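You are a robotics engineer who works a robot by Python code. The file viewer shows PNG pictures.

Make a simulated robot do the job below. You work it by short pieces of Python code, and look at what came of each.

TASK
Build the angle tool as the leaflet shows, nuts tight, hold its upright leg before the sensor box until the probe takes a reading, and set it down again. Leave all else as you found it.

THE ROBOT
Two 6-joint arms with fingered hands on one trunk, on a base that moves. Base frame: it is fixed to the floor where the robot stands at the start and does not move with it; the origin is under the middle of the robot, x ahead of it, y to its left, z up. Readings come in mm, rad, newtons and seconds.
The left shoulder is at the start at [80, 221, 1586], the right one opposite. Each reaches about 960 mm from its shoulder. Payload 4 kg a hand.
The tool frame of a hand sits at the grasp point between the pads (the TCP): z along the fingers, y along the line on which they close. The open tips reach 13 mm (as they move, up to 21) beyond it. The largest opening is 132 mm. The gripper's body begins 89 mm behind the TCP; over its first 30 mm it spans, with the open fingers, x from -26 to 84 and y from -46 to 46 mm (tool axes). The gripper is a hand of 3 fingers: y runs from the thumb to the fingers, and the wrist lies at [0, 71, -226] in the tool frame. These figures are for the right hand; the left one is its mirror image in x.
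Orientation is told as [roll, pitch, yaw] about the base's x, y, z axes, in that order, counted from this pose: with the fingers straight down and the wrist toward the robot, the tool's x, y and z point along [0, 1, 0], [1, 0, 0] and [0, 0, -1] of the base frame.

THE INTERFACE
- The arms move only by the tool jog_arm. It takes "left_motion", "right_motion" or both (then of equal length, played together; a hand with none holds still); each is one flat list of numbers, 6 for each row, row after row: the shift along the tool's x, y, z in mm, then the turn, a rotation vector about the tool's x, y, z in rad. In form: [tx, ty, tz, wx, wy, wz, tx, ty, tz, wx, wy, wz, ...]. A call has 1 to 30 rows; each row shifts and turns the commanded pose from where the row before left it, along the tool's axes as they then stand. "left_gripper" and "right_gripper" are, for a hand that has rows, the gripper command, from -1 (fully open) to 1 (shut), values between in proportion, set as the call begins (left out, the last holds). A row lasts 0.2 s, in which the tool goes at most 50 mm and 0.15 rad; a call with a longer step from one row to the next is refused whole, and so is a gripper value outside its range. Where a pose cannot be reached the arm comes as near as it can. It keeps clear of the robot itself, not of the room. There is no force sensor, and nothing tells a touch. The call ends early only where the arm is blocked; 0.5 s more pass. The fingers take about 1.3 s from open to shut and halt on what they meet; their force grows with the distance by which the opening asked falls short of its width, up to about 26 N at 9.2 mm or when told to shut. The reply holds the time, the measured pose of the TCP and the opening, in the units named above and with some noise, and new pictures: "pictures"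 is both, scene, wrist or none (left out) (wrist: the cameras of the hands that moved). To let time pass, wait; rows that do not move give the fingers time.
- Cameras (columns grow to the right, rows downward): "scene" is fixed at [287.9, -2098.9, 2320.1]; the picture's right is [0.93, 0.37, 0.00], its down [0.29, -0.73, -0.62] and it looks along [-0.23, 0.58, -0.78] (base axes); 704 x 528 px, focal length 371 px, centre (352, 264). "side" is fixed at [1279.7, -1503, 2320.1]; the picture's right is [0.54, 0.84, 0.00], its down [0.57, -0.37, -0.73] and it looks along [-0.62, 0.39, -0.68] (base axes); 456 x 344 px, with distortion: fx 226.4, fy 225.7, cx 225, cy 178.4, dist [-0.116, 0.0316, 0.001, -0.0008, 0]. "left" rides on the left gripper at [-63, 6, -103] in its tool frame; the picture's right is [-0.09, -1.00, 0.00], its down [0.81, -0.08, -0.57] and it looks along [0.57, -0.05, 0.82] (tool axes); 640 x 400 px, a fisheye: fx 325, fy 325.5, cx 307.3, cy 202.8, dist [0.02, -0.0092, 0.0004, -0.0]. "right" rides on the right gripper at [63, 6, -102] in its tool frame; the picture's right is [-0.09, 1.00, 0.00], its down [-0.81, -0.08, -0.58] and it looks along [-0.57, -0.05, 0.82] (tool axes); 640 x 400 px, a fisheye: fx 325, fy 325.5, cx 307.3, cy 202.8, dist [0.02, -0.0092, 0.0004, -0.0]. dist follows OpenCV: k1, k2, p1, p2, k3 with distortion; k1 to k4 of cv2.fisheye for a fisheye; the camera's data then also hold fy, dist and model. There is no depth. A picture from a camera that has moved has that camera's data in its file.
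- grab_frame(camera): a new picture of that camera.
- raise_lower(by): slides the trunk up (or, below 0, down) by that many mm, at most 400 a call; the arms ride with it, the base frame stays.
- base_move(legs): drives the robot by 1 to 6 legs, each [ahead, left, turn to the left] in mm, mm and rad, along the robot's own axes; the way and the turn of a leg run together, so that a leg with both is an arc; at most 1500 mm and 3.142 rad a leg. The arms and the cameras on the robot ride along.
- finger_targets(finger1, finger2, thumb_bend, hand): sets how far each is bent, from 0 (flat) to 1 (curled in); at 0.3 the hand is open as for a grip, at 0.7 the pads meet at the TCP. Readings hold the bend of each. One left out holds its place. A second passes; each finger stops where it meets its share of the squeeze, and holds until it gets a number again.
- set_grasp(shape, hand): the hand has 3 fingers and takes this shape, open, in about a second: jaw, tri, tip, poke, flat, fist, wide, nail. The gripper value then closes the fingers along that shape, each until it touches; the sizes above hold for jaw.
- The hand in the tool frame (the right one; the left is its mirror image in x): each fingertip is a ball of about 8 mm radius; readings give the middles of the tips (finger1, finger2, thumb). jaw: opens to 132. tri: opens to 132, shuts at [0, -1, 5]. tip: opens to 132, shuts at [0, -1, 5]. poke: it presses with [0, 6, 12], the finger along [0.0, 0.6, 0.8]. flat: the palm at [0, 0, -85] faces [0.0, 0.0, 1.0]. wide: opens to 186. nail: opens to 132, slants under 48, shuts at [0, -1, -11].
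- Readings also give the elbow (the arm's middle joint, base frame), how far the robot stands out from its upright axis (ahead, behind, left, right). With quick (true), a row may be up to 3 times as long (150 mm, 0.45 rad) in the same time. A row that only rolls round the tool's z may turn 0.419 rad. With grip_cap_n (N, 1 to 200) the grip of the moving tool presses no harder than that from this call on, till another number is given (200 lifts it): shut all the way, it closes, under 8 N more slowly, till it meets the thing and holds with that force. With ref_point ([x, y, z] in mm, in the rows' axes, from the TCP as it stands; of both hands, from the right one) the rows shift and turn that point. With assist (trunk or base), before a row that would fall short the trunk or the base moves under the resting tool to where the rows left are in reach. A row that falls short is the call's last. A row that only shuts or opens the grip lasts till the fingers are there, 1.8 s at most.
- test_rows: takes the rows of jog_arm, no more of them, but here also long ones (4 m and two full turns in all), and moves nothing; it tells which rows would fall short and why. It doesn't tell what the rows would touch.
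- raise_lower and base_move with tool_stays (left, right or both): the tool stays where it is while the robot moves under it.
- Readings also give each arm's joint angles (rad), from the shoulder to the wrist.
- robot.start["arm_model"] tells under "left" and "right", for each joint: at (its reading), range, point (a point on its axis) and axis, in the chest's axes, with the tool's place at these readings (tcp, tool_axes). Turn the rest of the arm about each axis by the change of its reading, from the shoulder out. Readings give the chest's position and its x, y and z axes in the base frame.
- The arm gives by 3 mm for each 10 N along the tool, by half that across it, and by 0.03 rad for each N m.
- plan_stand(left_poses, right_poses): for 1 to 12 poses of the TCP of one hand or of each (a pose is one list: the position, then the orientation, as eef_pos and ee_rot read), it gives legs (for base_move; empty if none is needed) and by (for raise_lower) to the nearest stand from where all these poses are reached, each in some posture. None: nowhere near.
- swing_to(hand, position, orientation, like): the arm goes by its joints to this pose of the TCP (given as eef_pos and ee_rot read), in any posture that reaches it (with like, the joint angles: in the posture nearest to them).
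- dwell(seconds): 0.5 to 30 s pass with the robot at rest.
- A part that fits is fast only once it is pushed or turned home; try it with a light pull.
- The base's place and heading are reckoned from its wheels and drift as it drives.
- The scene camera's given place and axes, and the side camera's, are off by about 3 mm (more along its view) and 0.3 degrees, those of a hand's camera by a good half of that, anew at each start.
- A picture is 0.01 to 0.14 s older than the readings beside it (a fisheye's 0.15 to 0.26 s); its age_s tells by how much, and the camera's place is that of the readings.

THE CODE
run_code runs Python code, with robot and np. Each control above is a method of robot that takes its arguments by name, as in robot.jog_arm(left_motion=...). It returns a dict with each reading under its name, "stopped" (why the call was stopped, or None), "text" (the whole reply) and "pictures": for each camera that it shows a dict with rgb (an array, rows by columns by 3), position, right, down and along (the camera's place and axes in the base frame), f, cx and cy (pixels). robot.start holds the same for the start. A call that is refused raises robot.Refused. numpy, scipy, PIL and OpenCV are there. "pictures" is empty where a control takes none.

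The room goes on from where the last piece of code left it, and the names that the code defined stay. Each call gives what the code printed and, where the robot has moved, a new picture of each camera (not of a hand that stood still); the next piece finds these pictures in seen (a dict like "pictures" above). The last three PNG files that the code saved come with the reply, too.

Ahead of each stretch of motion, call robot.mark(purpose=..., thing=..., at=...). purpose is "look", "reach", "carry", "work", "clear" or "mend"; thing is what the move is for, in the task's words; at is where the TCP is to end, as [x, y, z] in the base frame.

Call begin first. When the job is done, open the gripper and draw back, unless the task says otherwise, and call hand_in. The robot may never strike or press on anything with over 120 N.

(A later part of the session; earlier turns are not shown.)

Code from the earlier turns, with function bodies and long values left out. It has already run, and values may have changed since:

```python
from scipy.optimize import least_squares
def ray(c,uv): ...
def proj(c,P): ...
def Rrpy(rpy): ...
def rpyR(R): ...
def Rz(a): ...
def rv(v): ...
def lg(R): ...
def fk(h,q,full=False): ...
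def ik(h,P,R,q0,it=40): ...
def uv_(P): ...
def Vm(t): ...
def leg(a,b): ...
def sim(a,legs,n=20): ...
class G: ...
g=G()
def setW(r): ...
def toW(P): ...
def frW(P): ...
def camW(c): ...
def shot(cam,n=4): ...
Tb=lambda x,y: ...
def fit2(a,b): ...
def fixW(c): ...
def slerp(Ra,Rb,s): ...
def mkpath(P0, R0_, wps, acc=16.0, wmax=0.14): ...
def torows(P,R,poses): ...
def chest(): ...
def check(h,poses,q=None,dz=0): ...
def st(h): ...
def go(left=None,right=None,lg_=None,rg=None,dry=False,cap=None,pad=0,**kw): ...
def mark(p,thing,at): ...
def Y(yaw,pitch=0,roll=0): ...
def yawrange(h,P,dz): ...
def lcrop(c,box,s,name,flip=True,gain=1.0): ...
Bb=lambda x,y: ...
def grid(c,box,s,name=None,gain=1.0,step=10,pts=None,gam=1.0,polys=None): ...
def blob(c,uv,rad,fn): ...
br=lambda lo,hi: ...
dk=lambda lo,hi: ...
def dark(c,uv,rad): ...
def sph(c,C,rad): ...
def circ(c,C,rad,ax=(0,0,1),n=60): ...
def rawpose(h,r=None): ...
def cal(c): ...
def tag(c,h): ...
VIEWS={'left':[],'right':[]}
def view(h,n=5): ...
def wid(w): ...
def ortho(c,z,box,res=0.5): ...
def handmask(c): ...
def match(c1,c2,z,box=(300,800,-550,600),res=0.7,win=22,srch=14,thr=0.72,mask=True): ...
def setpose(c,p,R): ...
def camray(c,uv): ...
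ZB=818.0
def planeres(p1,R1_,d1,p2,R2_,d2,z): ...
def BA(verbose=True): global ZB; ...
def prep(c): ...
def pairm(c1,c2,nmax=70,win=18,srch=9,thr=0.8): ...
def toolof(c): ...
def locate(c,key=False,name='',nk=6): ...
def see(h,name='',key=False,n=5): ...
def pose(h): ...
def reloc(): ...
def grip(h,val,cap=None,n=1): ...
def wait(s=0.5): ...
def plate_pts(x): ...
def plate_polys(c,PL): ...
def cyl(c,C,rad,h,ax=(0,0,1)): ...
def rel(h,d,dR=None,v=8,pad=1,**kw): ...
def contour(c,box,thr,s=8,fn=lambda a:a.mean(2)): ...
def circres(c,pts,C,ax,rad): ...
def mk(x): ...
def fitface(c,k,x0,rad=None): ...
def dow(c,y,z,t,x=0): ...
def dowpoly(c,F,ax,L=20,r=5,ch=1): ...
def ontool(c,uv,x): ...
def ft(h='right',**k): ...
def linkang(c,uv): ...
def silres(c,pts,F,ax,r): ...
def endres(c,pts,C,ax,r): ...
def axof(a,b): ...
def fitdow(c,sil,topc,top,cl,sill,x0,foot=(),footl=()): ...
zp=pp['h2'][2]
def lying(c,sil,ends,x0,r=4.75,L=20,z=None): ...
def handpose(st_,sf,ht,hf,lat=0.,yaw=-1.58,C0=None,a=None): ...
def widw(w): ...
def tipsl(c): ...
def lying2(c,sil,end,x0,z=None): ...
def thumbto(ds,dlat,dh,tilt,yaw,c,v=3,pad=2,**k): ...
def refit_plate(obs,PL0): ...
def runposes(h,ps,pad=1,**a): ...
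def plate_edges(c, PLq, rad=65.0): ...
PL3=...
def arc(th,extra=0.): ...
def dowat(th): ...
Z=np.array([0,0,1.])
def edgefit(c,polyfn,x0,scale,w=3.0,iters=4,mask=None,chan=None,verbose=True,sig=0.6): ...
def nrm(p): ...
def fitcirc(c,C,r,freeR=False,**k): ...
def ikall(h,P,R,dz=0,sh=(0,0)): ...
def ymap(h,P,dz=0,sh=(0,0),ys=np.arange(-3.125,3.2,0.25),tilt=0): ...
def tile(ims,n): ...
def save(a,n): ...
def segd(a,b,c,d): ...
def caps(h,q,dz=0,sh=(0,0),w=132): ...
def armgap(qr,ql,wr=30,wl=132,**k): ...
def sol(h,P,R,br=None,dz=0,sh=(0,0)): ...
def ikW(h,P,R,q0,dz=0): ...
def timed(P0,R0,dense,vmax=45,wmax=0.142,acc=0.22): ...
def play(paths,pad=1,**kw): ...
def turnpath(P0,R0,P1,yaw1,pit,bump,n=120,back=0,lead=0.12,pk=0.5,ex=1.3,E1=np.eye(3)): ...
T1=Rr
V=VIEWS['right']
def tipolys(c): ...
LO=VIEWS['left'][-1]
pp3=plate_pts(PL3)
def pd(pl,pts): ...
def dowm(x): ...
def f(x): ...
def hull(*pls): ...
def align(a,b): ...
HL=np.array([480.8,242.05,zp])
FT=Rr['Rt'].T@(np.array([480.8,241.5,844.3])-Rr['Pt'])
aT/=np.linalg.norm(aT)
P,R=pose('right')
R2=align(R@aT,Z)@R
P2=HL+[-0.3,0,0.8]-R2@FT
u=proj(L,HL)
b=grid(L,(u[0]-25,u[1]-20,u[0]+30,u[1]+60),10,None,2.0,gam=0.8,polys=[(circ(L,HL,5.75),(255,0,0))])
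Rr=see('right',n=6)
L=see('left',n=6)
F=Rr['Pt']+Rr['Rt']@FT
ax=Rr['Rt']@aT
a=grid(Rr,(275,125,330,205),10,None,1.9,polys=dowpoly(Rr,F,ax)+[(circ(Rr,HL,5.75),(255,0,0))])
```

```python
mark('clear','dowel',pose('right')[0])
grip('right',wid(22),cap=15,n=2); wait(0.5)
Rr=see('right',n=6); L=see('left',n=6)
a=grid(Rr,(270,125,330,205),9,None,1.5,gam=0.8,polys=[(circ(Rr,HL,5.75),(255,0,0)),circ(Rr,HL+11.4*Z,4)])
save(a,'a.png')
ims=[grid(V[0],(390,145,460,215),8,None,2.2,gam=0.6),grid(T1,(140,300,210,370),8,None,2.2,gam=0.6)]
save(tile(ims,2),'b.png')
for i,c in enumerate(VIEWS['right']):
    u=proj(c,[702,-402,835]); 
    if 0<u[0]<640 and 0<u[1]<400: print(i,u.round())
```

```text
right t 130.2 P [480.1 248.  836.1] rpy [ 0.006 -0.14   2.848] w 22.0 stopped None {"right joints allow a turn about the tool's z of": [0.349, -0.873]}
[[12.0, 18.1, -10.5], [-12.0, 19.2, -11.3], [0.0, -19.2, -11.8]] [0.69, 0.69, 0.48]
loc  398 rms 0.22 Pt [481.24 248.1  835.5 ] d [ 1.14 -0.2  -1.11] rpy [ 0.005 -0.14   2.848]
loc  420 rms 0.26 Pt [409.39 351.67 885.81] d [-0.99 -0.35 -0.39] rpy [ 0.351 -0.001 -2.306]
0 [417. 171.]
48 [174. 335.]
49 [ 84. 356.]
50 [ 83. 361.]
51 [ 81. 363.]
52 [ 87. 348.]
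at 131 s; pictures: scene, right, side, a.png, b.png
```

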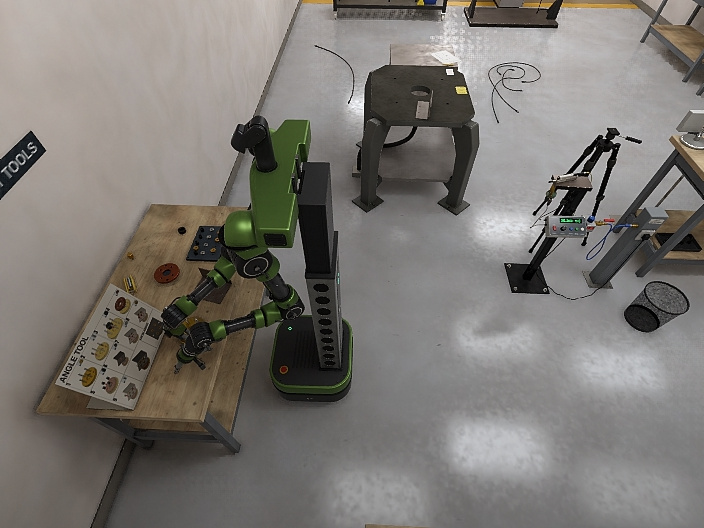

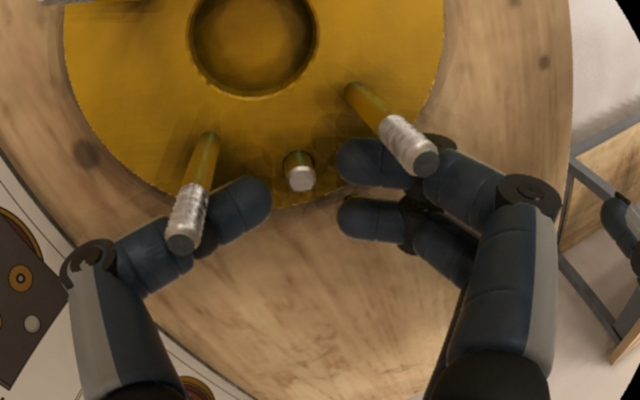

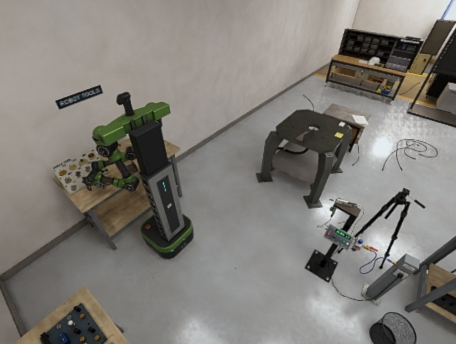

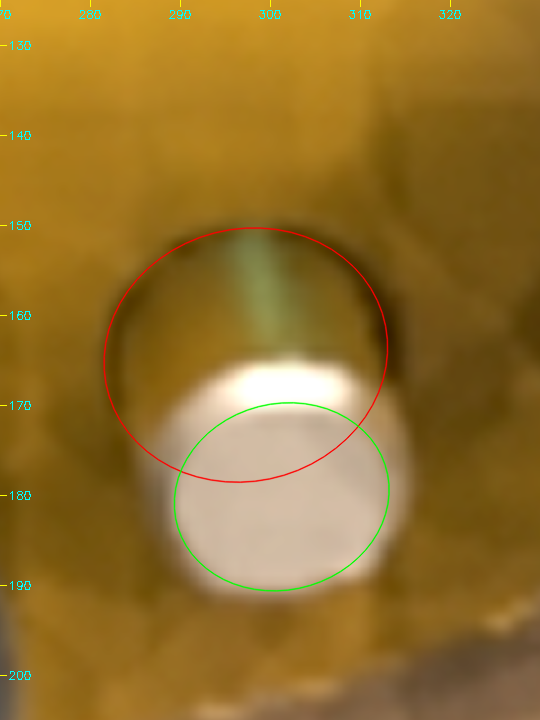

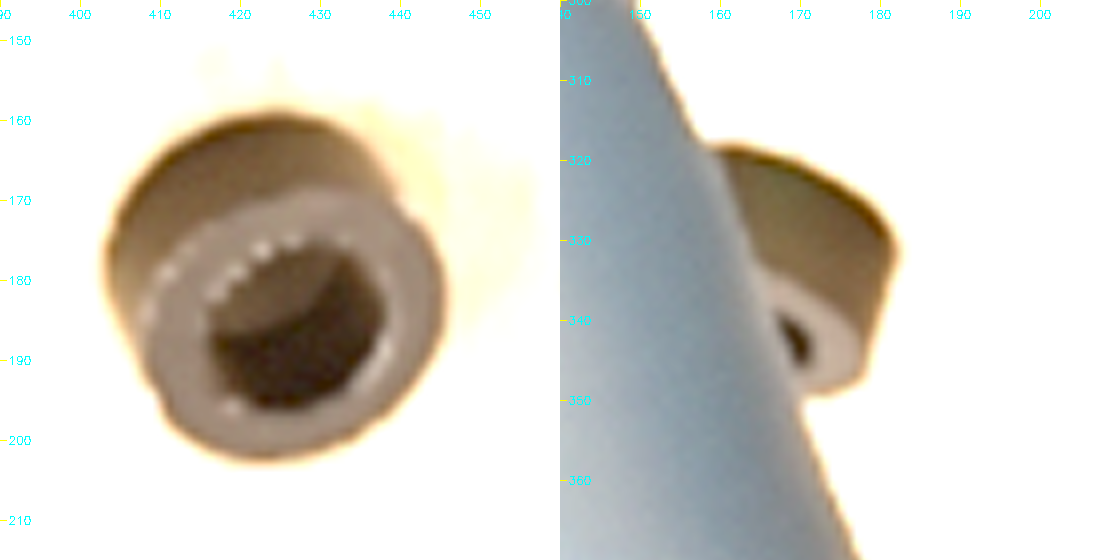

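```python
def cylsil(c,C,r,h): return hull(circ(c,C,r),circ(c,np.array(C)+[0,0,h],r))
o0=[(425,159),(415,161),(407,168),(403,178),(406,187),(411,197),(423,202.5),(435,199),(443,190),(445.5,182),(442,174),(436,164.5)]
o1=[(162,318),(172,321),(180,327),(182.3,331.5),(180,339),(178,346.5),(173,349.2)]
o0t=[(430,168.8),(420,171),(412,178),(408,187)]
def f(x):
    C=[x[0],x[1],ZB]; return np.r_[pd(cylsil(V[0],C,x[2],x[3]),o0),pd(cylsil(T1,C,x[2],x[3]),o1),pd(circ(V[0],[x[0],x[1],ZB+x[3]],x[2]),o0t)]
s=least_squares(f,[702,-402,18,20],diff_step=1e-5); print(s.x,s.fun.round(1),ZB)
BU=s.x
rc,rr=fitcirc(VIEWS['right'][-3],pp3['c'],19.5,True,w=4)
rc,rr=fitcirc(Rr,pp3['c'],19.5,True,w=4)
rc2,rr2=fitcirc(LO,pp3['c'],19.5,True,w=3)
grid(Rr,(180,0,330,110),6,'a.png',1.5,gam=0.8,polys=[circ(Rr,rc,rr),(circ(Rr,rc-[0,0,6],rr-0.7),(255,0,0))])
for i,c in enumerate(VIEWS['right']):
    u=proj(c,[682,-101,845]); 
    if 0<u[0]<640 and 0<u[1]<400: print(i,u.round())
ims=[grid(T1,(375,305,465,395),6,None,1.6,gam=0.8),grid(LO,(160,300,250,360),6,None,1.6,gam=0.8)]
save(tile(ims,2),'b.png')
```

```text
[ 711.77  -416.43    18.959   18.387] [-0.5 -0.6 -0.1 -0.3  0.2  0.2 -0.1 -0.2  0.2 -0.3  0.3 -0.1  0.4  0.4  0.7  0.2  0.5  0.3 -0.2  0.   0.3 -0.   0.1] 821.1596035286358
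edgefit [475.54 194.33  19.91] rms 0.17
edgefit [475.61 194.37  19.88] rms 0.1
edgefit [475.81 193.32  19.95] rms 0.15
48 [448. 350.]
at 131 s; pictures: a.png, b.png
```

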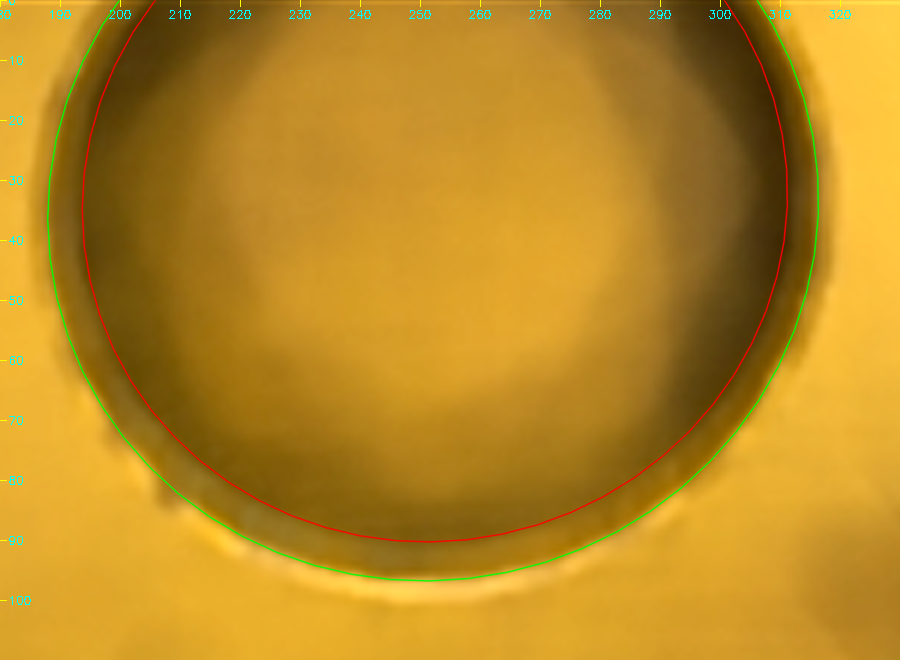

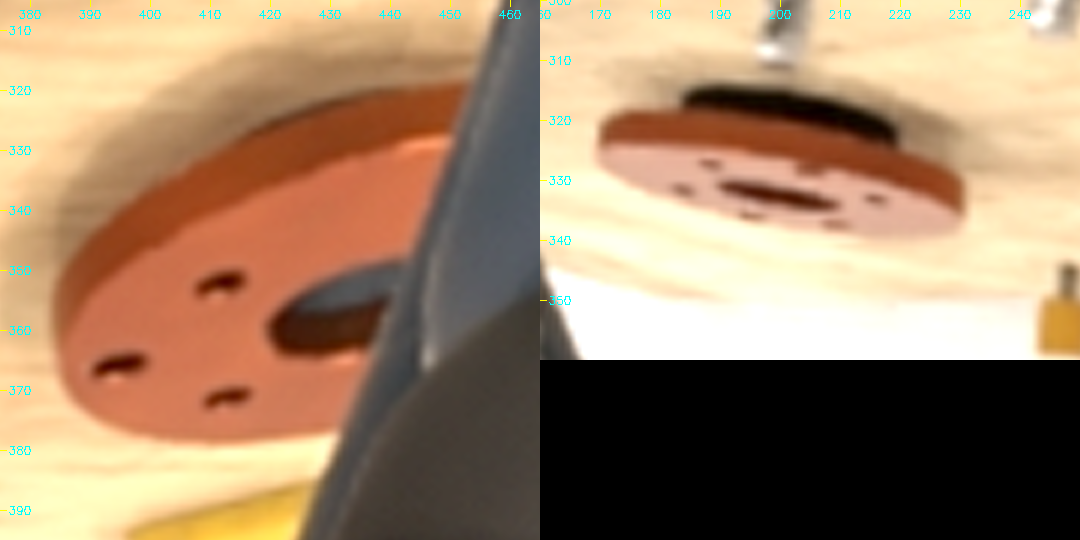

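```python
VR=VIEWS['right']; VL=VIEWS['left']
cR=[c for c in VR if c.get('t')==120.7][-1]; cL=[c for c in VL if c.get('t')==120.7][-1]
for w in (21,22,23,24,25):
    out=[]
    for uv in ((254,262),(232,292.5)):
        d=cR['Rt'].T@ray(cL,uv); p=cR['Rt'].T@(cL['position']-cR['Pt']); out.append((p+d*(-w-p[0])/d[0]).round(1))
    print(w,'f2',out,'f1',[ontool(cR,uv,w).round(1) for uv in ((400,140),(503,182))])
ims=[grid(cR,(340,110,560,250),3.2,None,2.5,gam=0.7,step=20),grid(Rr,(340,110,560,250),3.2,None,2.5,gam=0.7,step=20),grid(VR[46],(340,110,560,250),3.2,None,2.5,gam=0.7,step=20),grid(VR[33],(360,100,580,240),3.2,None,2.5,gam=0.7,step=20)]
save(tile(ims,2),'a.png')
grid(cL,(155,235,295,345),8,'b.png',1.6,gam=0.7)
```

```text
21 f2 [array([-21. ,  31.4, -19.6]), array([-21. ,  50.5, -46. ])] f1 [array([ 21. ,  31.1, -16.8]), array([ 21. ,  51.4, -43. ])]
22 f2 [array([-22. ,  33.1, -20.4]), array([-22. ,  51.9, -46.6])] f1 [array([ 22. ,  30.5, -18.9]), array([ 22. ,  50.3, -44.5])]
23 f2 [array([-23. ,  34.7, -21.2]), array([-23. ,  53.4, -47.2])] f1 [array([ 23. ,  29.9, -21. ]), array([ 23. ,  49.2, -46. ])]
24 f2 [array([-24. ,  36.4, -22.1]), array([-24. ,  54.9, -47.7])] f1 [array([ 24. ,  29.3, -23.2]), array([ 24. ,  48.2, -47.4])]
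25 f2 [array([-25. ,  38. , -22.9]), array([-25. ,  56.3, -48.3])] f1 [array([ 25. ,  28.7, -25.3]), array([ 25. ,  47.1, -48.9])]
at 131 s; pictures: a.png, b.png
```

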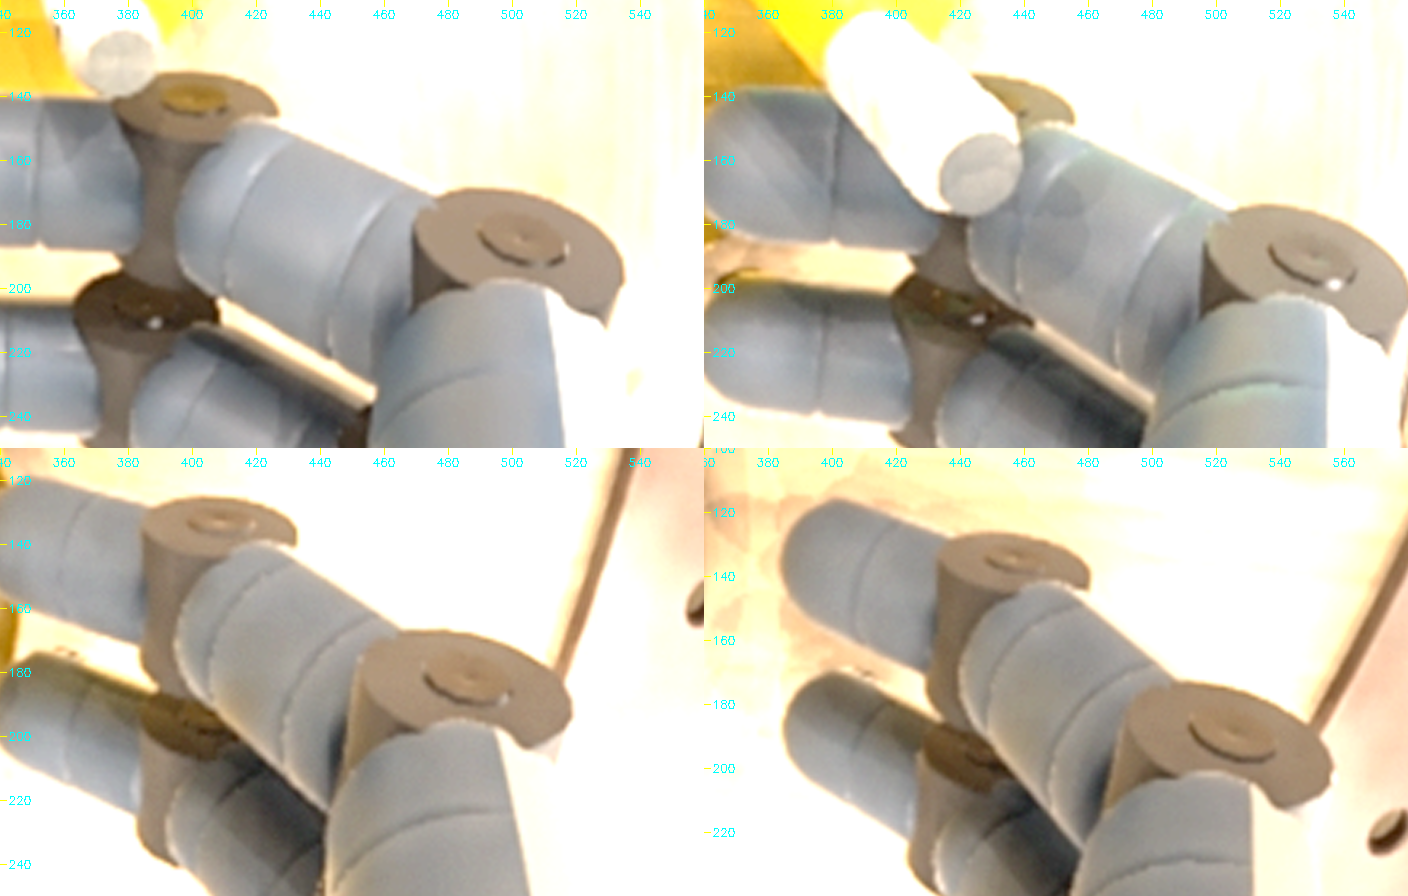

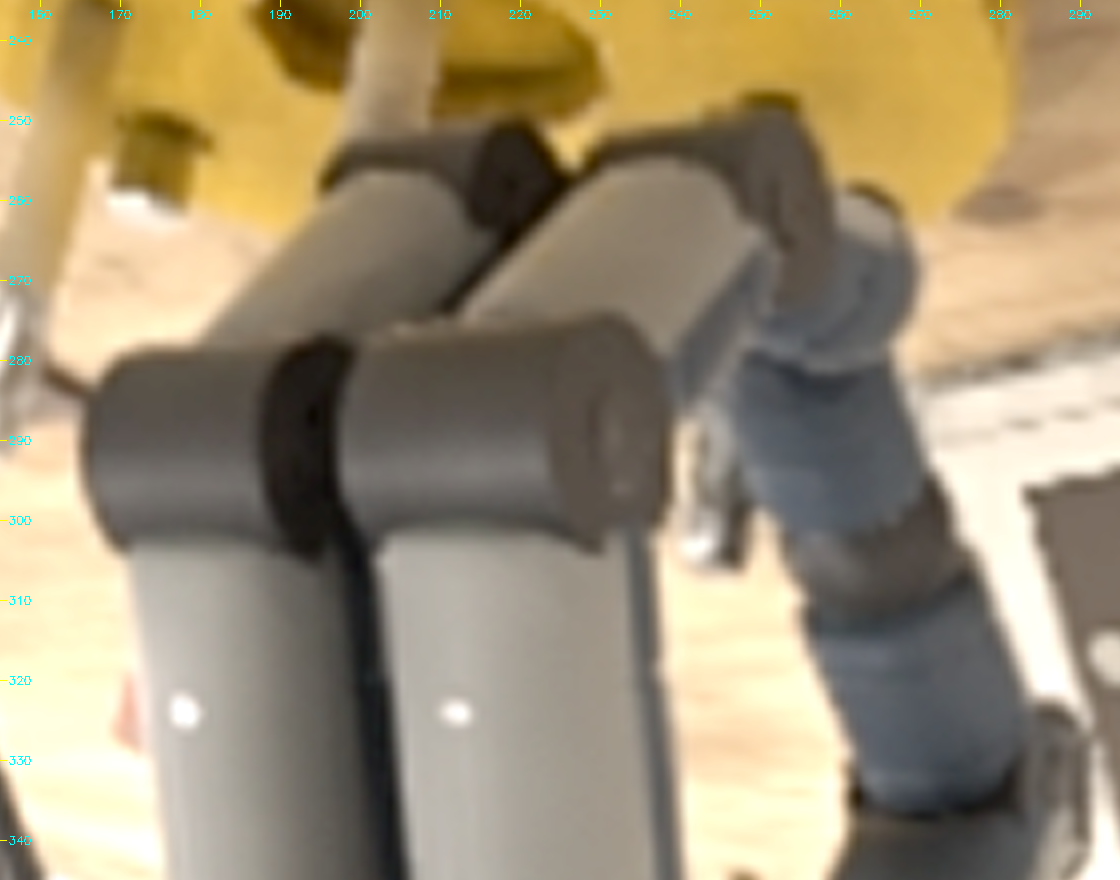

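```python
def yline(h,P,q0,ys,tilt=0,dz=0,E=np.eye(3)):
    s=[];q=np.array(q0,float)
    for y in ys:
        q2,e,m=ikW(h,P,Y(y,tilt)@E,q,dz); ok=e<1e-3
        s.append('%.1f:%s'%(y,('%.2f'%min(m,q2[3]-0.25)) if ok else 'X'))
        if ok and q2[3]>0.1: q=q2
    return ' '.join(s)
q0=g.r['right_joint angles']
ys=np.arange(1.2,3.9,0.2)
for nm,P in (('bush',(712,-416,828)),('disc',(682,-101,845)),('centre',(476,194,835)),('sb',(504,219,860)),('brk',(450,-60,850)),('sleeve',(590,-408,850)),('sleeveA',(581,-243,850))):
    print(nm,yline('right',P,q0,ys))
```

```text
bush 1.2:X 1.4:X 1.6:X 1.8:X 2.0:0.24 2.2:0.39 2.4:0.47 2.6:0.25 2.8:-0.07 3.0:-0.39 3.2:-0.70 3.4:-0.99 3.6:-1.25 3.8:-1.53
disc 1.2:X 1.4:X 1.6:0.18 1.8:0.39 2.0:0.53 2.2:0.64 2.4:0.72 2.6:0.79 2.8:0.58 3.0:0.33 3.2:0.06 3.4:-0.23 3.6:-0.50 3.8:-0.76
centre 1.2:X 1.4:X 1.6:0.16 1.8:0.20 2.0:0.25 2.2:0.32 2.4:0.41 2.6:0.51 2.8:0.62 3.0:0.73 3.2:0.80 3.4:0.57 3.6:0.33 3.8:0.07
sb 1.2:X 1.4:X 1.6:X 1.8:X 2.0:0.12 2.2:0.35 2.4:0.45 2.6:0.54 2.8:0.64 3.0:0.74 3.2:0.78 3.4:0.56 3.6:0.32 3.8:0.05
brk 1.2:-0.25 1.4:-0.16 1.6:-0.06 1.8:0.05 2.0:0.17 2.2:0.29 2.4:0.42 2.6:0.54 2.8:0.65 3.0:0.54 3.2:0.31 3.4:0.06 3.6:-0.20 3.8:-0.46
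sleeve 1.2:0.30 1.4:0.41 1.6:0.52 1.8:0.63 2.0:0.73 2.2:0.59 2.4:0.36 2.6:0.11 2.8:-0.15 3.0:-0.41 3.2:-0.66 3.4:-0.89 3.6:-1.09 3.8:-1.28
sleeveA 1.2:0.08 1.4:0.18 1.6:0.29 1.8:0.40 2.0:0.52 2.2:0.63 2.4:0.69 2.6:0.47 2.8:0.24 3.0:-0.01 3.2:-0.27 3.4:-0.52 3.6:-0.76 3.8:-0.97
at 131 s; pictures: none, as the robot has not moved
```

```python
Bc=np.array([711.8,-416.4,ZB+18.4]); Rb=Y(2.35)
Pb=np.r_[(Bc-Rb@np.array([0,1.5,0]))[:2],850.]
P,R=pose('right')
w=[(np.r_[P[:2]+[0,1],885],R,18,12),(np.r_[P[:2]+[8,-10],935],Y(2.83),30,40),(Pb+[-10,25,65],Rb,45,40),(Pb,Rb,20)]
go(right=w,dry=True)
mark('reach','black ring',Pb-[0,0,23])
go(right=w,rg=wid(52),cap=15,pad=2)
Rr=see('right','B1',key=True)
t0,r0=fitcirc(Rr,Bc,11,True,w=5)
u=proj(Rr,Bc)
a=grid(Rr,(u[0]-110,u[1]-70,u[0]+110,u[1]+70),4.5,'a.png',1.6,gam=0.7,polys=cyl(Rr,np.r_[t0[:2],ZB],19,18.4)+[circ(Rr,t0,r0)]+tipolys(Rr),step=20)
print(Rr['tips'],Rr['Rt'].T@(t0-Rr['Pt']))
```

```text
right 23 {'margin': np.float64(0.44), 'err': np.float64(0.0), 'dq': np.float64(0.14), 'q': array([ 0.24,  0.68,  0.  ,  0.8 , -0.44, -0.91, -2.43])}
right t 136.6 P [ 714.9 -417.1  850.2] rpy [ 0.004 -0.004  2.352] w 52.4 stopped None {"right joints allow a turn about the tool's z of": [0.698, -0.349]}
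loc B1 95 rms 0.41 Pt [ 714.6  -418.19  850.61] d [ 0.31 -1.48 -0.14] rpy [ 0.005 -0.003  2.353]
edgefit [ 711.85 -416.05   12.19] rms 0.33
[[ 12.   34.3  -8. ]
 [-11.8  33.7  -7.5]
 [  0.7 -35.7  -9.5]] [ 0.394  3.427 11.062]
at 137 s; pictures: scene, right, side, a.png
```

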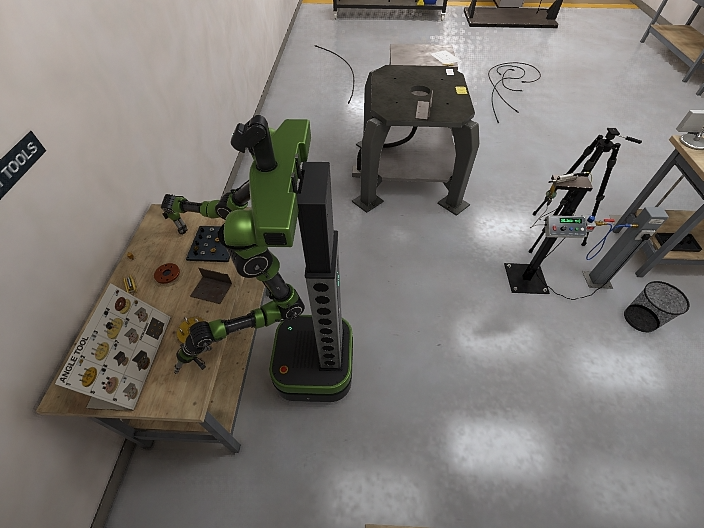

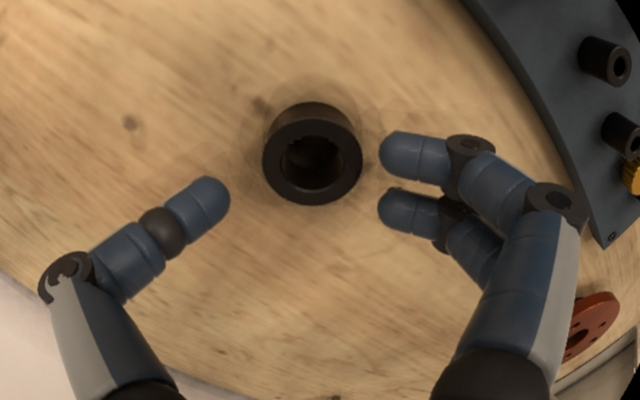

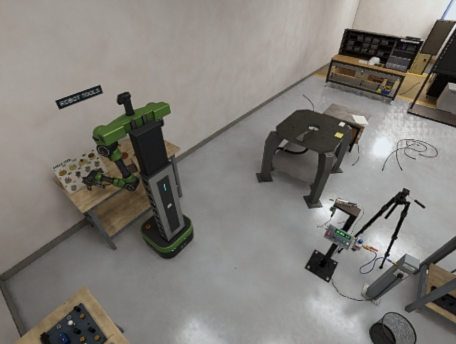

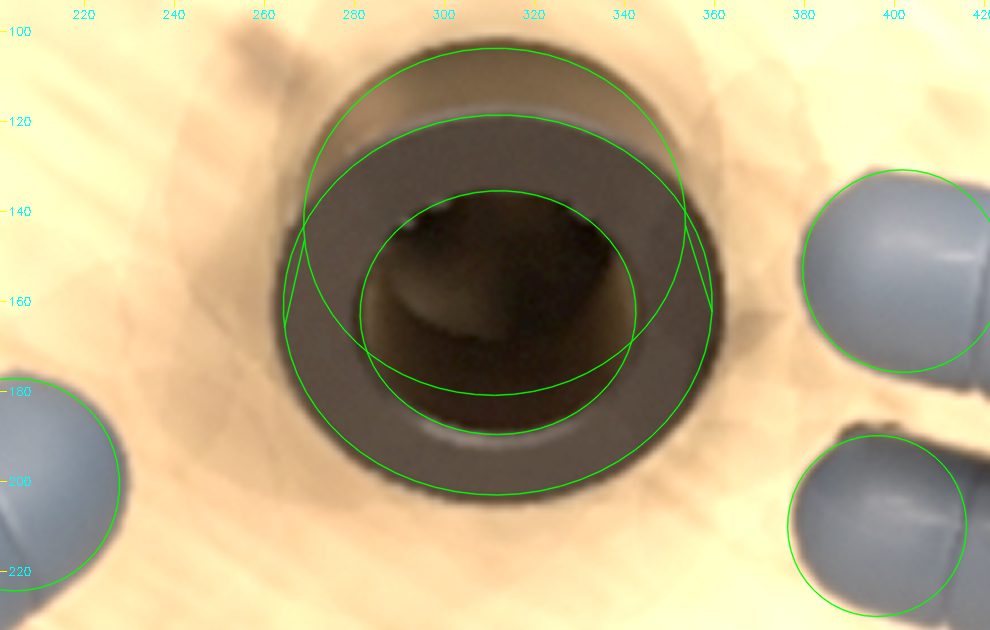

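```python
B1=Rr
def f2(x):
    C=[x[0],x[1],ZB]
    ob=[(312,101.3),(290,106),(275,118),(334,106),(350,120)]
    ot=[(262.5,162),(270,184),(290,200.5),(312,205.3),(335,200.5),(355,183),(362.3,161),(356,140),(340,124),(312,116),(285,124),(268,142)]
    return np.r_[0.7*f([x[0]+x[4],x[1]+x[5],x[2],x[3]]),pd(circ(B1,C,x[2]),ob),pd(circ(B1,[x[0],x[1],ZB+x[3]],x[2]),ot),x[4:]/0.7]
s=least_squares(f2,[712,-416,19.5,20,0.1,0.1],diff_step=1e-5); print(s.x,s.fun.round(1))
BU=s.x; Bc=np.array([BU[0],BU[1],ZB+BU[3]]); print(B1['Rt'].T@(Bc-B1['Pt']))
```

```text
[ 711.253 -416.18    19.651   19.669    0.235   -0.26 ] [ 0.1  0.1  0.5  0.5  0.8  0.9  0.9  0.8  0.9  0.3  0.5  0.3  0.6  0.6  0.8  0.5  0.7  0.7  0.7  0.1  0.3 -0.1 -0.3 -0.3  0.2  0.6  0.4  0.8  0.1 -0.1  0.2
  0.5  0.7 -0.   0.2 -0.5 -0.2  0.6  0.1 -0.4  0.3 -0.4]
[0.913 3.758 9.797]
at 137 s; pictures: none, as the robot has not moved
```

```python
P,R=pose('right')
Pg=np.r_[(Bc-R@np.array([0,1.3,0]))[:2],826.4]
go(right=[(Pg+[0,0,10],Rb,10,4),(Pg,Rb,7)],pad=1)
grip('right',1,cap=10,n=1)
Rr=see('right'); print(Rr['tips'])
t0,r0=fitcirc(Rr,Bc,12.2,True,w=5); print(Rr['Rt'].T@(t0-Rr['Pt']))
u=proj(Rr,Bc)
a=grid(Rr,(u[0]-110,u[1]-70,u[0]+110,u[1]+70),4.5,'a.png',1.6,gam=0.7,polys=cyl(Rr,np.r_[t0[:2],ZB],19.6,19.7)+[circ(Rr,t0,r0)]+tipolys(Rr),step=20)
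```

```text
right t 137.8 P [ 711.5 -414.6  825.5] rpy [-0.003  0.001  2.351] w 52.4 stopped None {"right joints allow a turn about the tool's z of": [0.524, -0.349]}
right t 139.2 P [ 711.7 -414.6  825.5] rpy [-0.003  0.002  2.351] w 33.3 stopped None {"right joints allow a turn about the tool's z of": [0.524, -0.349]}
[[12.1, 22.4, -11.1], [-11.9, 21.7, -9.8], [-0.2, -27.8, -12.0]] [0.66, 0.67, 0.48]
loc  136 rms 0.37 Pt [ 711.61 -414.7   827.01] d [-0.31 -0.5   1.42] rpy [-0.002  0.003  2.353]
[[ 12.1  22.4 -11.1]
 [-11.9  21.7  -9.8]
 [ -0.2 -27.8 -12. ]]
edgefit [ 711.75 -416.94   11.92] rms 0.37
[  1.451  -1.726 -13.813]
at 139 s; pictures: scene, right, side, a.png
```

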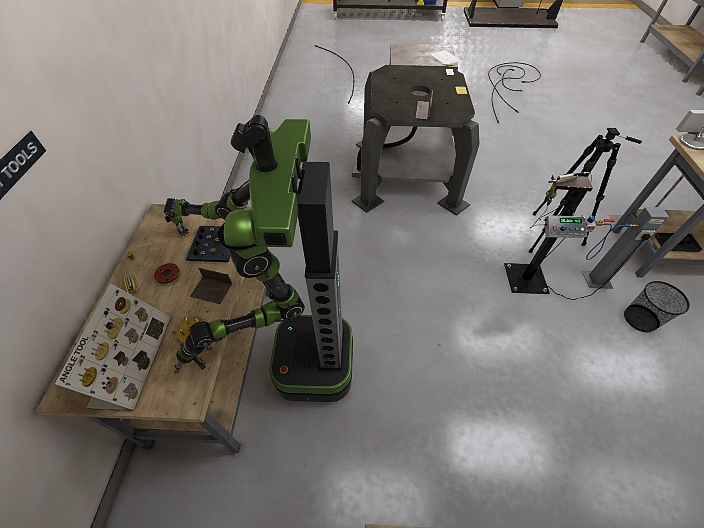

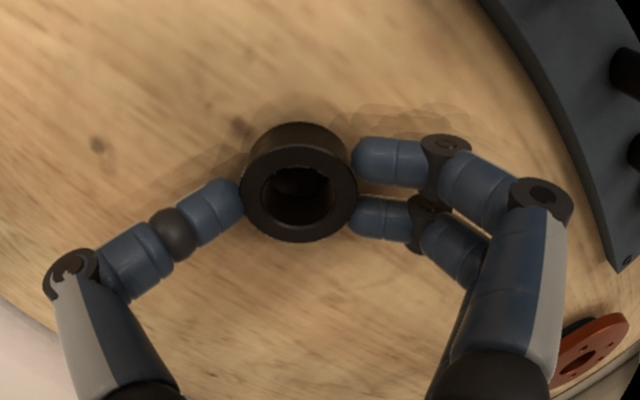

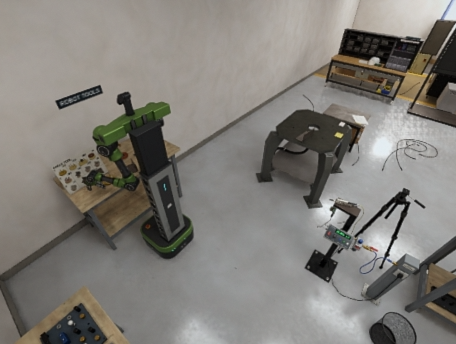

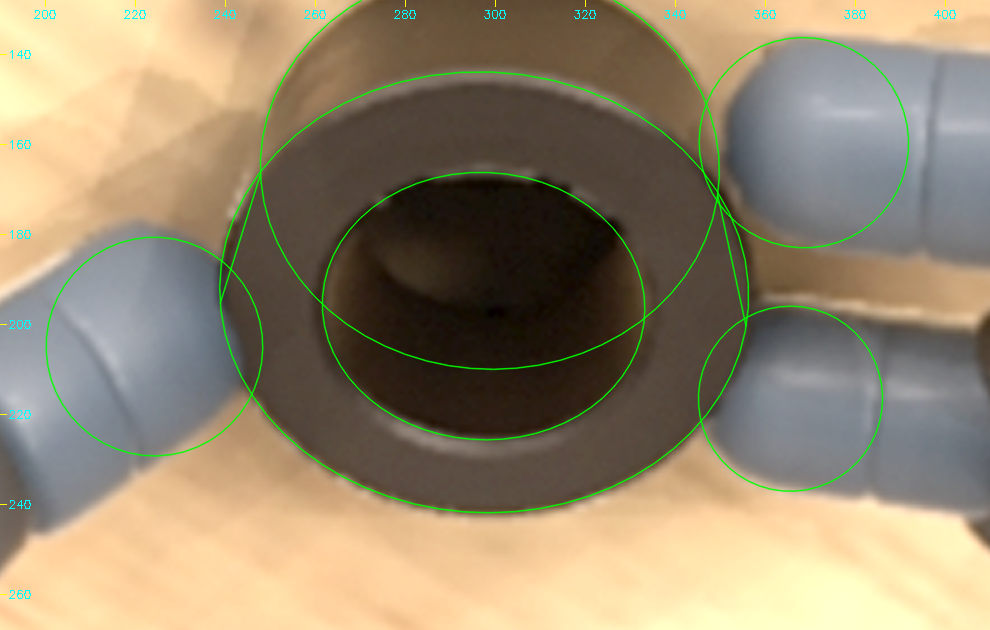

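```python
Rprev=Rr
mark('carry','black ring',[476,194,835])
rel('right',[0,0,12],v=6,pad=1)
Rr=see('right'); print(Rr['tips'])
BT=Rprev['Rt'].T@(t0-Rprev['Pt'])
def ringfit(c,C0,ax0,ro,ri,h,w=4,mask=None):
    """ring in tool frame: top centre x,y,z and tilt"""
    def pf(x):
        C=c['Pt']+c['Rt']@x[:3]; ax=c['Rt']@np.array([x[3],x[4],-1]); ax/=np.linalg.norm(ax)
        a=circ(c,C,ro,ax); b=circ(c,C,ri,ax); d=circ(c,C-h*ax,ro,ax)
        return np.vstack([a,b,d]),np.vstack([nrm(a),nrm(b),nrm(d)])
    x0=np.r_[C0,ax0]; p,_=pf(x0); n=len(p)//3
    vis=np.r_[np.ones(2*n),pd(hull(p[:n]),p[2*n:])<-3]
    return edgefit(c,pf,x0,[1,1,1,.03,.03],w=w,mask=lambda q:vis*(mask(q) if mask else 1))
x=ringfit(Rr,BT,[0,0],19.5,12.1,19.7); print(BT)
C=Rr['Pt']+Rr['Rt']@x[:3]; ax=Rr['Rt']@np.array([x[3],x[4],-1]); ax/=np.linalg.norm(ax)
u=proj(Rr,C)
a=grid(Rr,(u[0]-110,u[1]-85,u[0]+110,u[1]+60),4.5,'a.png',1.6,gam=0.7,polys=cyl(Rr,C-19.7*ax,19.5,19.7,ax)+[circ(Rr,C,12.1,ax)],step=20)
```

```text
right t 140.6 P [ 710.9 -414.7  836.8] rpy [-0.002  0.001  2.353] w 32.4 stopped None {"right joints allow a turn about the tool's z of": [0.524, -0.349]}
loc  147 rms 0.38 Pt [ 711.6  -414.82  837.96] d [ 1.51 -0.69  0.81] rpy [-0.002  0.002  2.353]
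[[ 12.2  22.1 -10.6]
 [-12.2  22.7 -10.3]
 [ -0.5 -26.7 -11.9]]
edgefit [  1.43  -0.82 -15.    -0.02   0.01] rms 0.33
[  1.451  -1.726 -13.813]
at 141 s; pictures: scene, right, side, a.png
```

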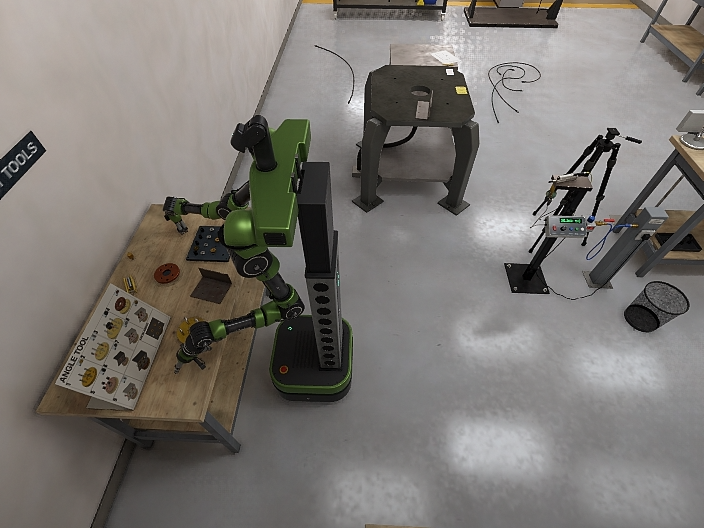

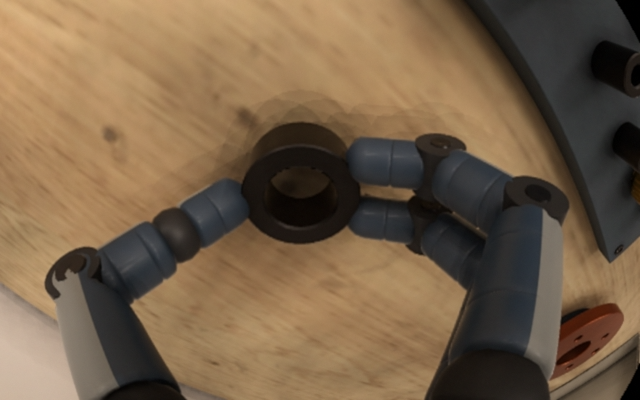

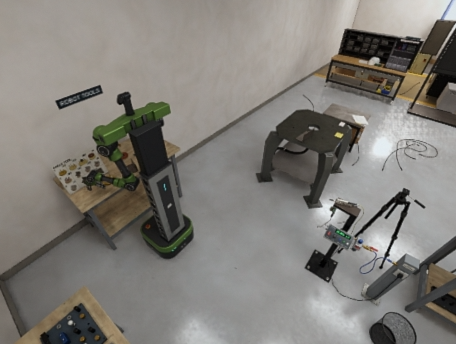

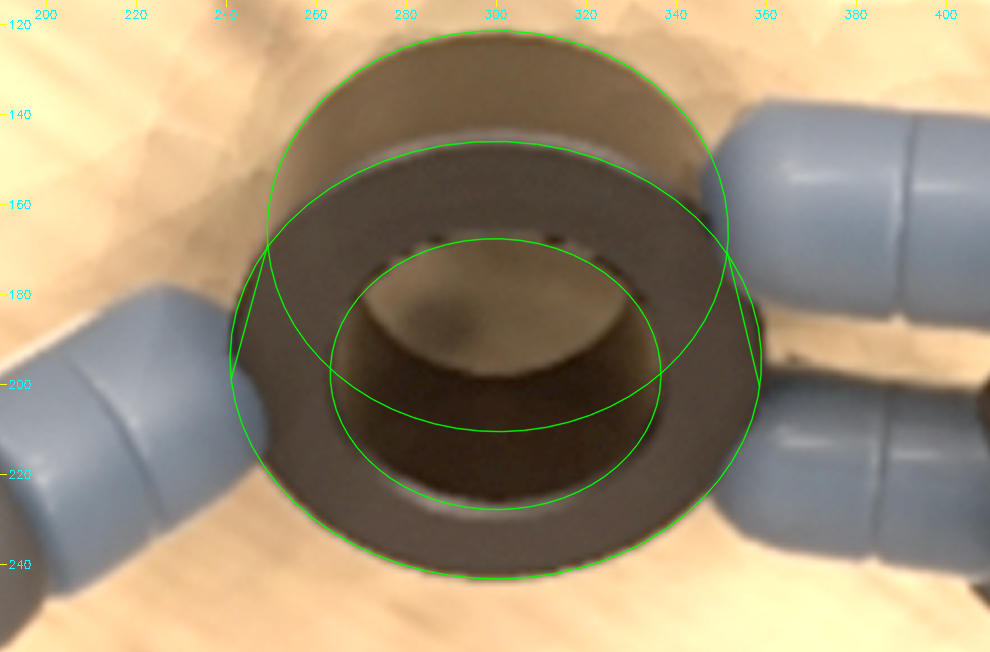

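```python
BB=np.array([1.75,-0.95,5.2]); PC=np.array([475.6,194.3,zp]); Rc2=Y(3.085)
Pt_=PC-Rc2@BB
P,R=pose('right')
w=[(np.r_[P[:2]+[-10,25],915],R,30,45),(np.r_[Pt_[:2]+[10,-30],930],Rc2,45,28),(np.r_[Pt_[:2],893],Rc2,14)]
go(right=w,dry=True)
mark('carry','black ring',Pt_-[0,0,5])
go(right=w,pad=2)
Rr=see('right'); L=see('left'); print(Rr['tips'])
x=ringfit(Rr,[1.5,-0.8,-14.5],[0,0],19.5,12.1,19.7)
PL4=PL3.copy(); PL4[:3]=[475.6,194.3,-0.105]
pp4=plate_pts(PL4)
for k in ('sa','sb','sc','sd'): print(k,(Rr['Rt'].T@(pp4[k]-Rr['Pt'])).round(1))
grid(Rr,(150,40,470,280),3.4,'a.png',1.5,gam=0.7,polys=plate_polys(Rr,PL4),step=20)
grid(L,(130,180,330,370),5,'b.png',1.5,gam=0.7,polys=plate_polys(L,PL4)+cyl(L,Rr['Pt']+Rr['Rt']@BB,19.5,19.7),step=20)
```

```text
right 20 {'margin': np.float64(0.48), 'err': np.float64(0.0), 'dq': np.float64(0.14), 'q': array([-0.92,  0.43,  0.  ,  1.35, -0.57, -1.37, -2.17])}
right t 145.8 P [476.4 197.4 893.1] rpy [-0.002  0.001  3.078] w 32.5 stopped None {"right joints allow a turn about the tool's z of": [1.222, -0.698]}
loc  396 rms 0.21 Pt [476.52 198.01 892.16] d [ 0.54 -0.25 -1.2 ] rpy [-0.002  0.002  3.078]
loc  377 rms 0.28 Pt [409.43 351.77 886.  ] d [ 1.28 -0.88  1.31] rpy [ 0.351 -0.001 -2.306]
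[[ 12.2  22.1 -10.6]
 [-12.2  22.7 -10.3]
 [ -0.5 -26.7 -11.9]]
edgefit [  1.51  -0.87 -14.87   0.01   0.02] rms 0.21
sa [-25.2  25.4   4.1]
sb [-23.1 -26.4   4.2]
sc [ 32.8 -24.    4.1]
sd [30.6 27.7  4. ]
at 146 s; pictures: scene, right, side, a.png, b.png
```

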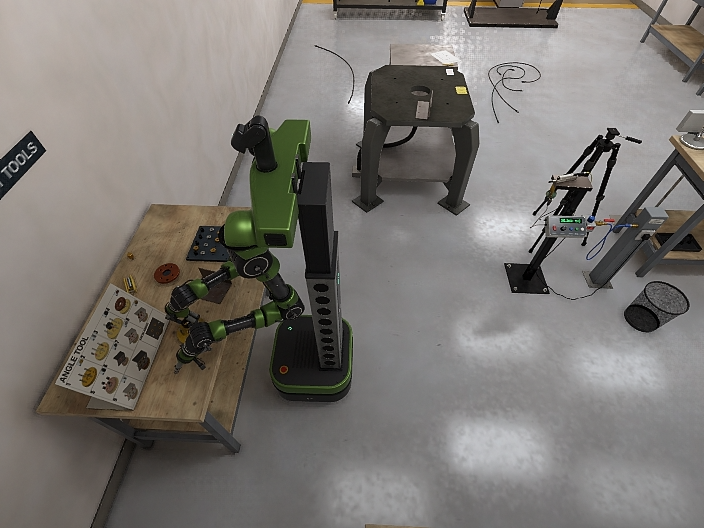

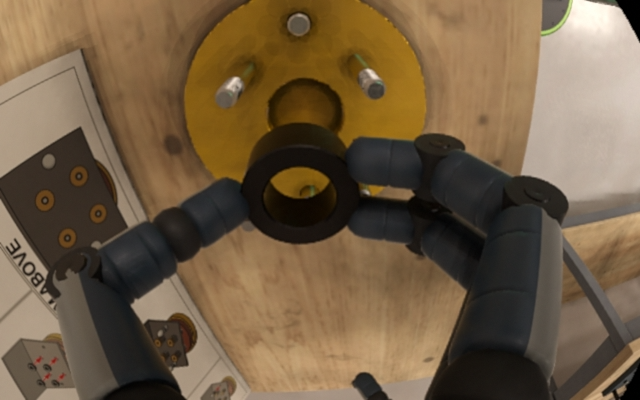

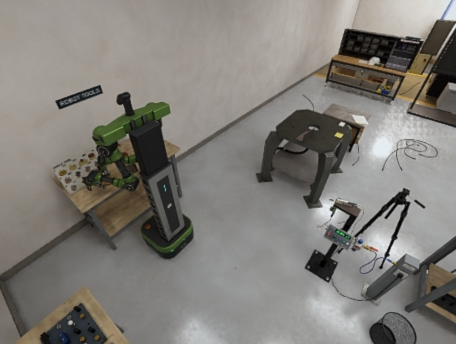

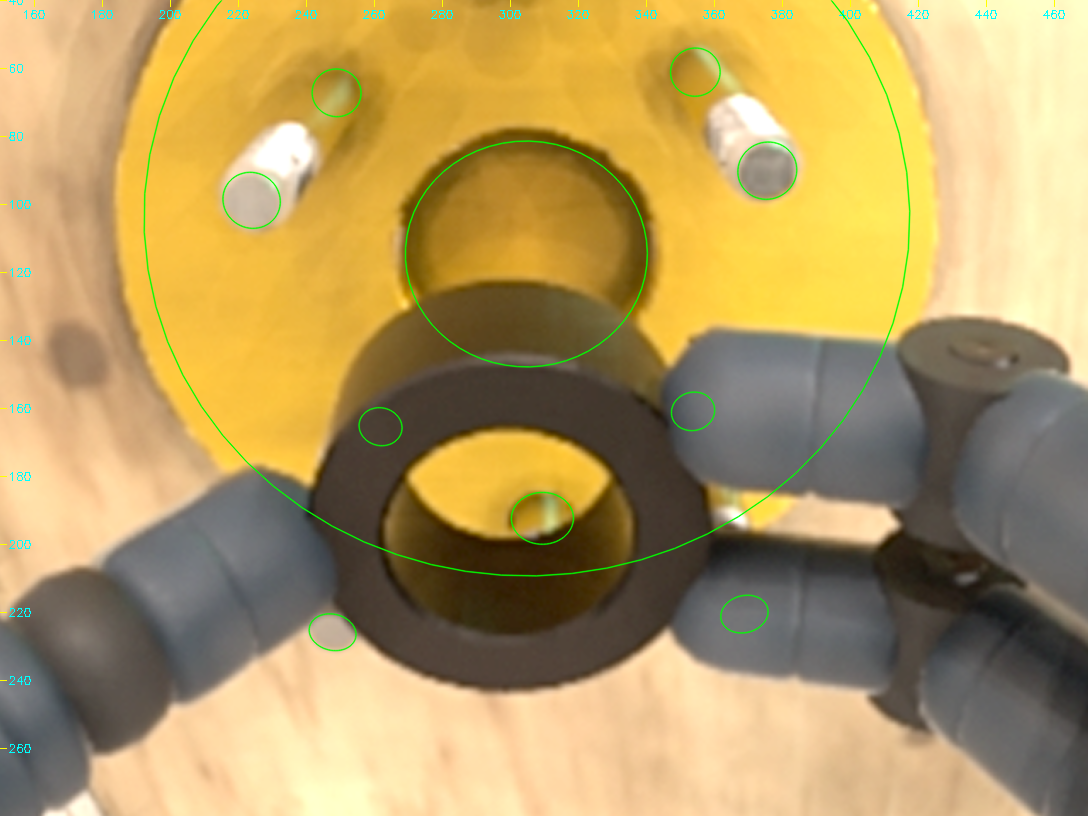

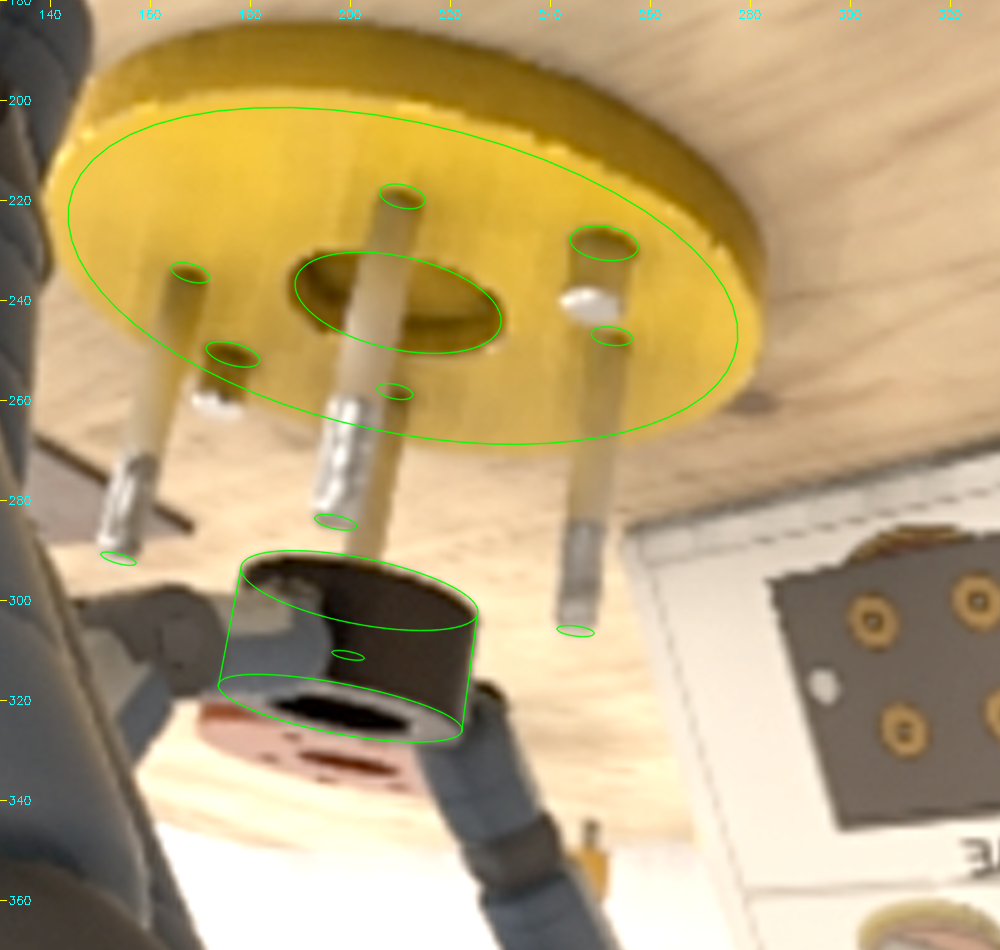

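```python
BB=np.array([1.5,-1.1,5.0])
P2=PC+[0,0,3]-Rc2@BB
go(right=[(np.r_[P2[:2],886],Rc2,5,3),(P2,Rc2,12)],pad=2)
Rr=see('right'); L=see('left'); print(Rr['tips'])
x=ringfit(Rr,[1.5,-0.8,-14.5],[0,0],19.5,12.1,19.7)
B_=Rr['Pt']+Rr['Rt']@BB; print(B_-PC)
grid(Rr,(220,100,380,260),5.5,'a.png',1.7,gam=0.7,polys=[(circ(Rr,PC,19.9),(255,0,0)),circ(Rr,B_,19.5)],step=20)
grid(L,(170,215,250,285),10,'b.png',1.5,gam=0.7,polys=[(circ(L,PC,19.9),(255,0,0)),circ(L,B_,19.5)])
```

```text
right t 147.4 P [474.  193.8 843.6] rpy [ 0.001 -0.003  3.087] w 32.5 stopped None {"right joints allow a turn about the tool's z of": [1.745, -0.698]}
loc  357 rms 0.21 Pt [475.72 195.   844.56] d [2.05 0.95 1.03] rpy [ 0.001 -0.002  3.087]
loc  420 rms 0.27 Pt [409.53 351.8  885.99] d [ 1.27 -0.83  1.2 ] rpy [ 0.351 -0.001 -2.306]
[[ 12.2  22.1 -10.6]
 [-12.2  22.7 -10.3]
 [ -0.5 -26.7 -11.9]]
edgefit [  1.85  -0.92 -15.38  -0.02   0.01] rms 0.33
[ 1.123 -0.857  5.094]
at 147 s; pictures: scene, right, side, a.png, b.png
```

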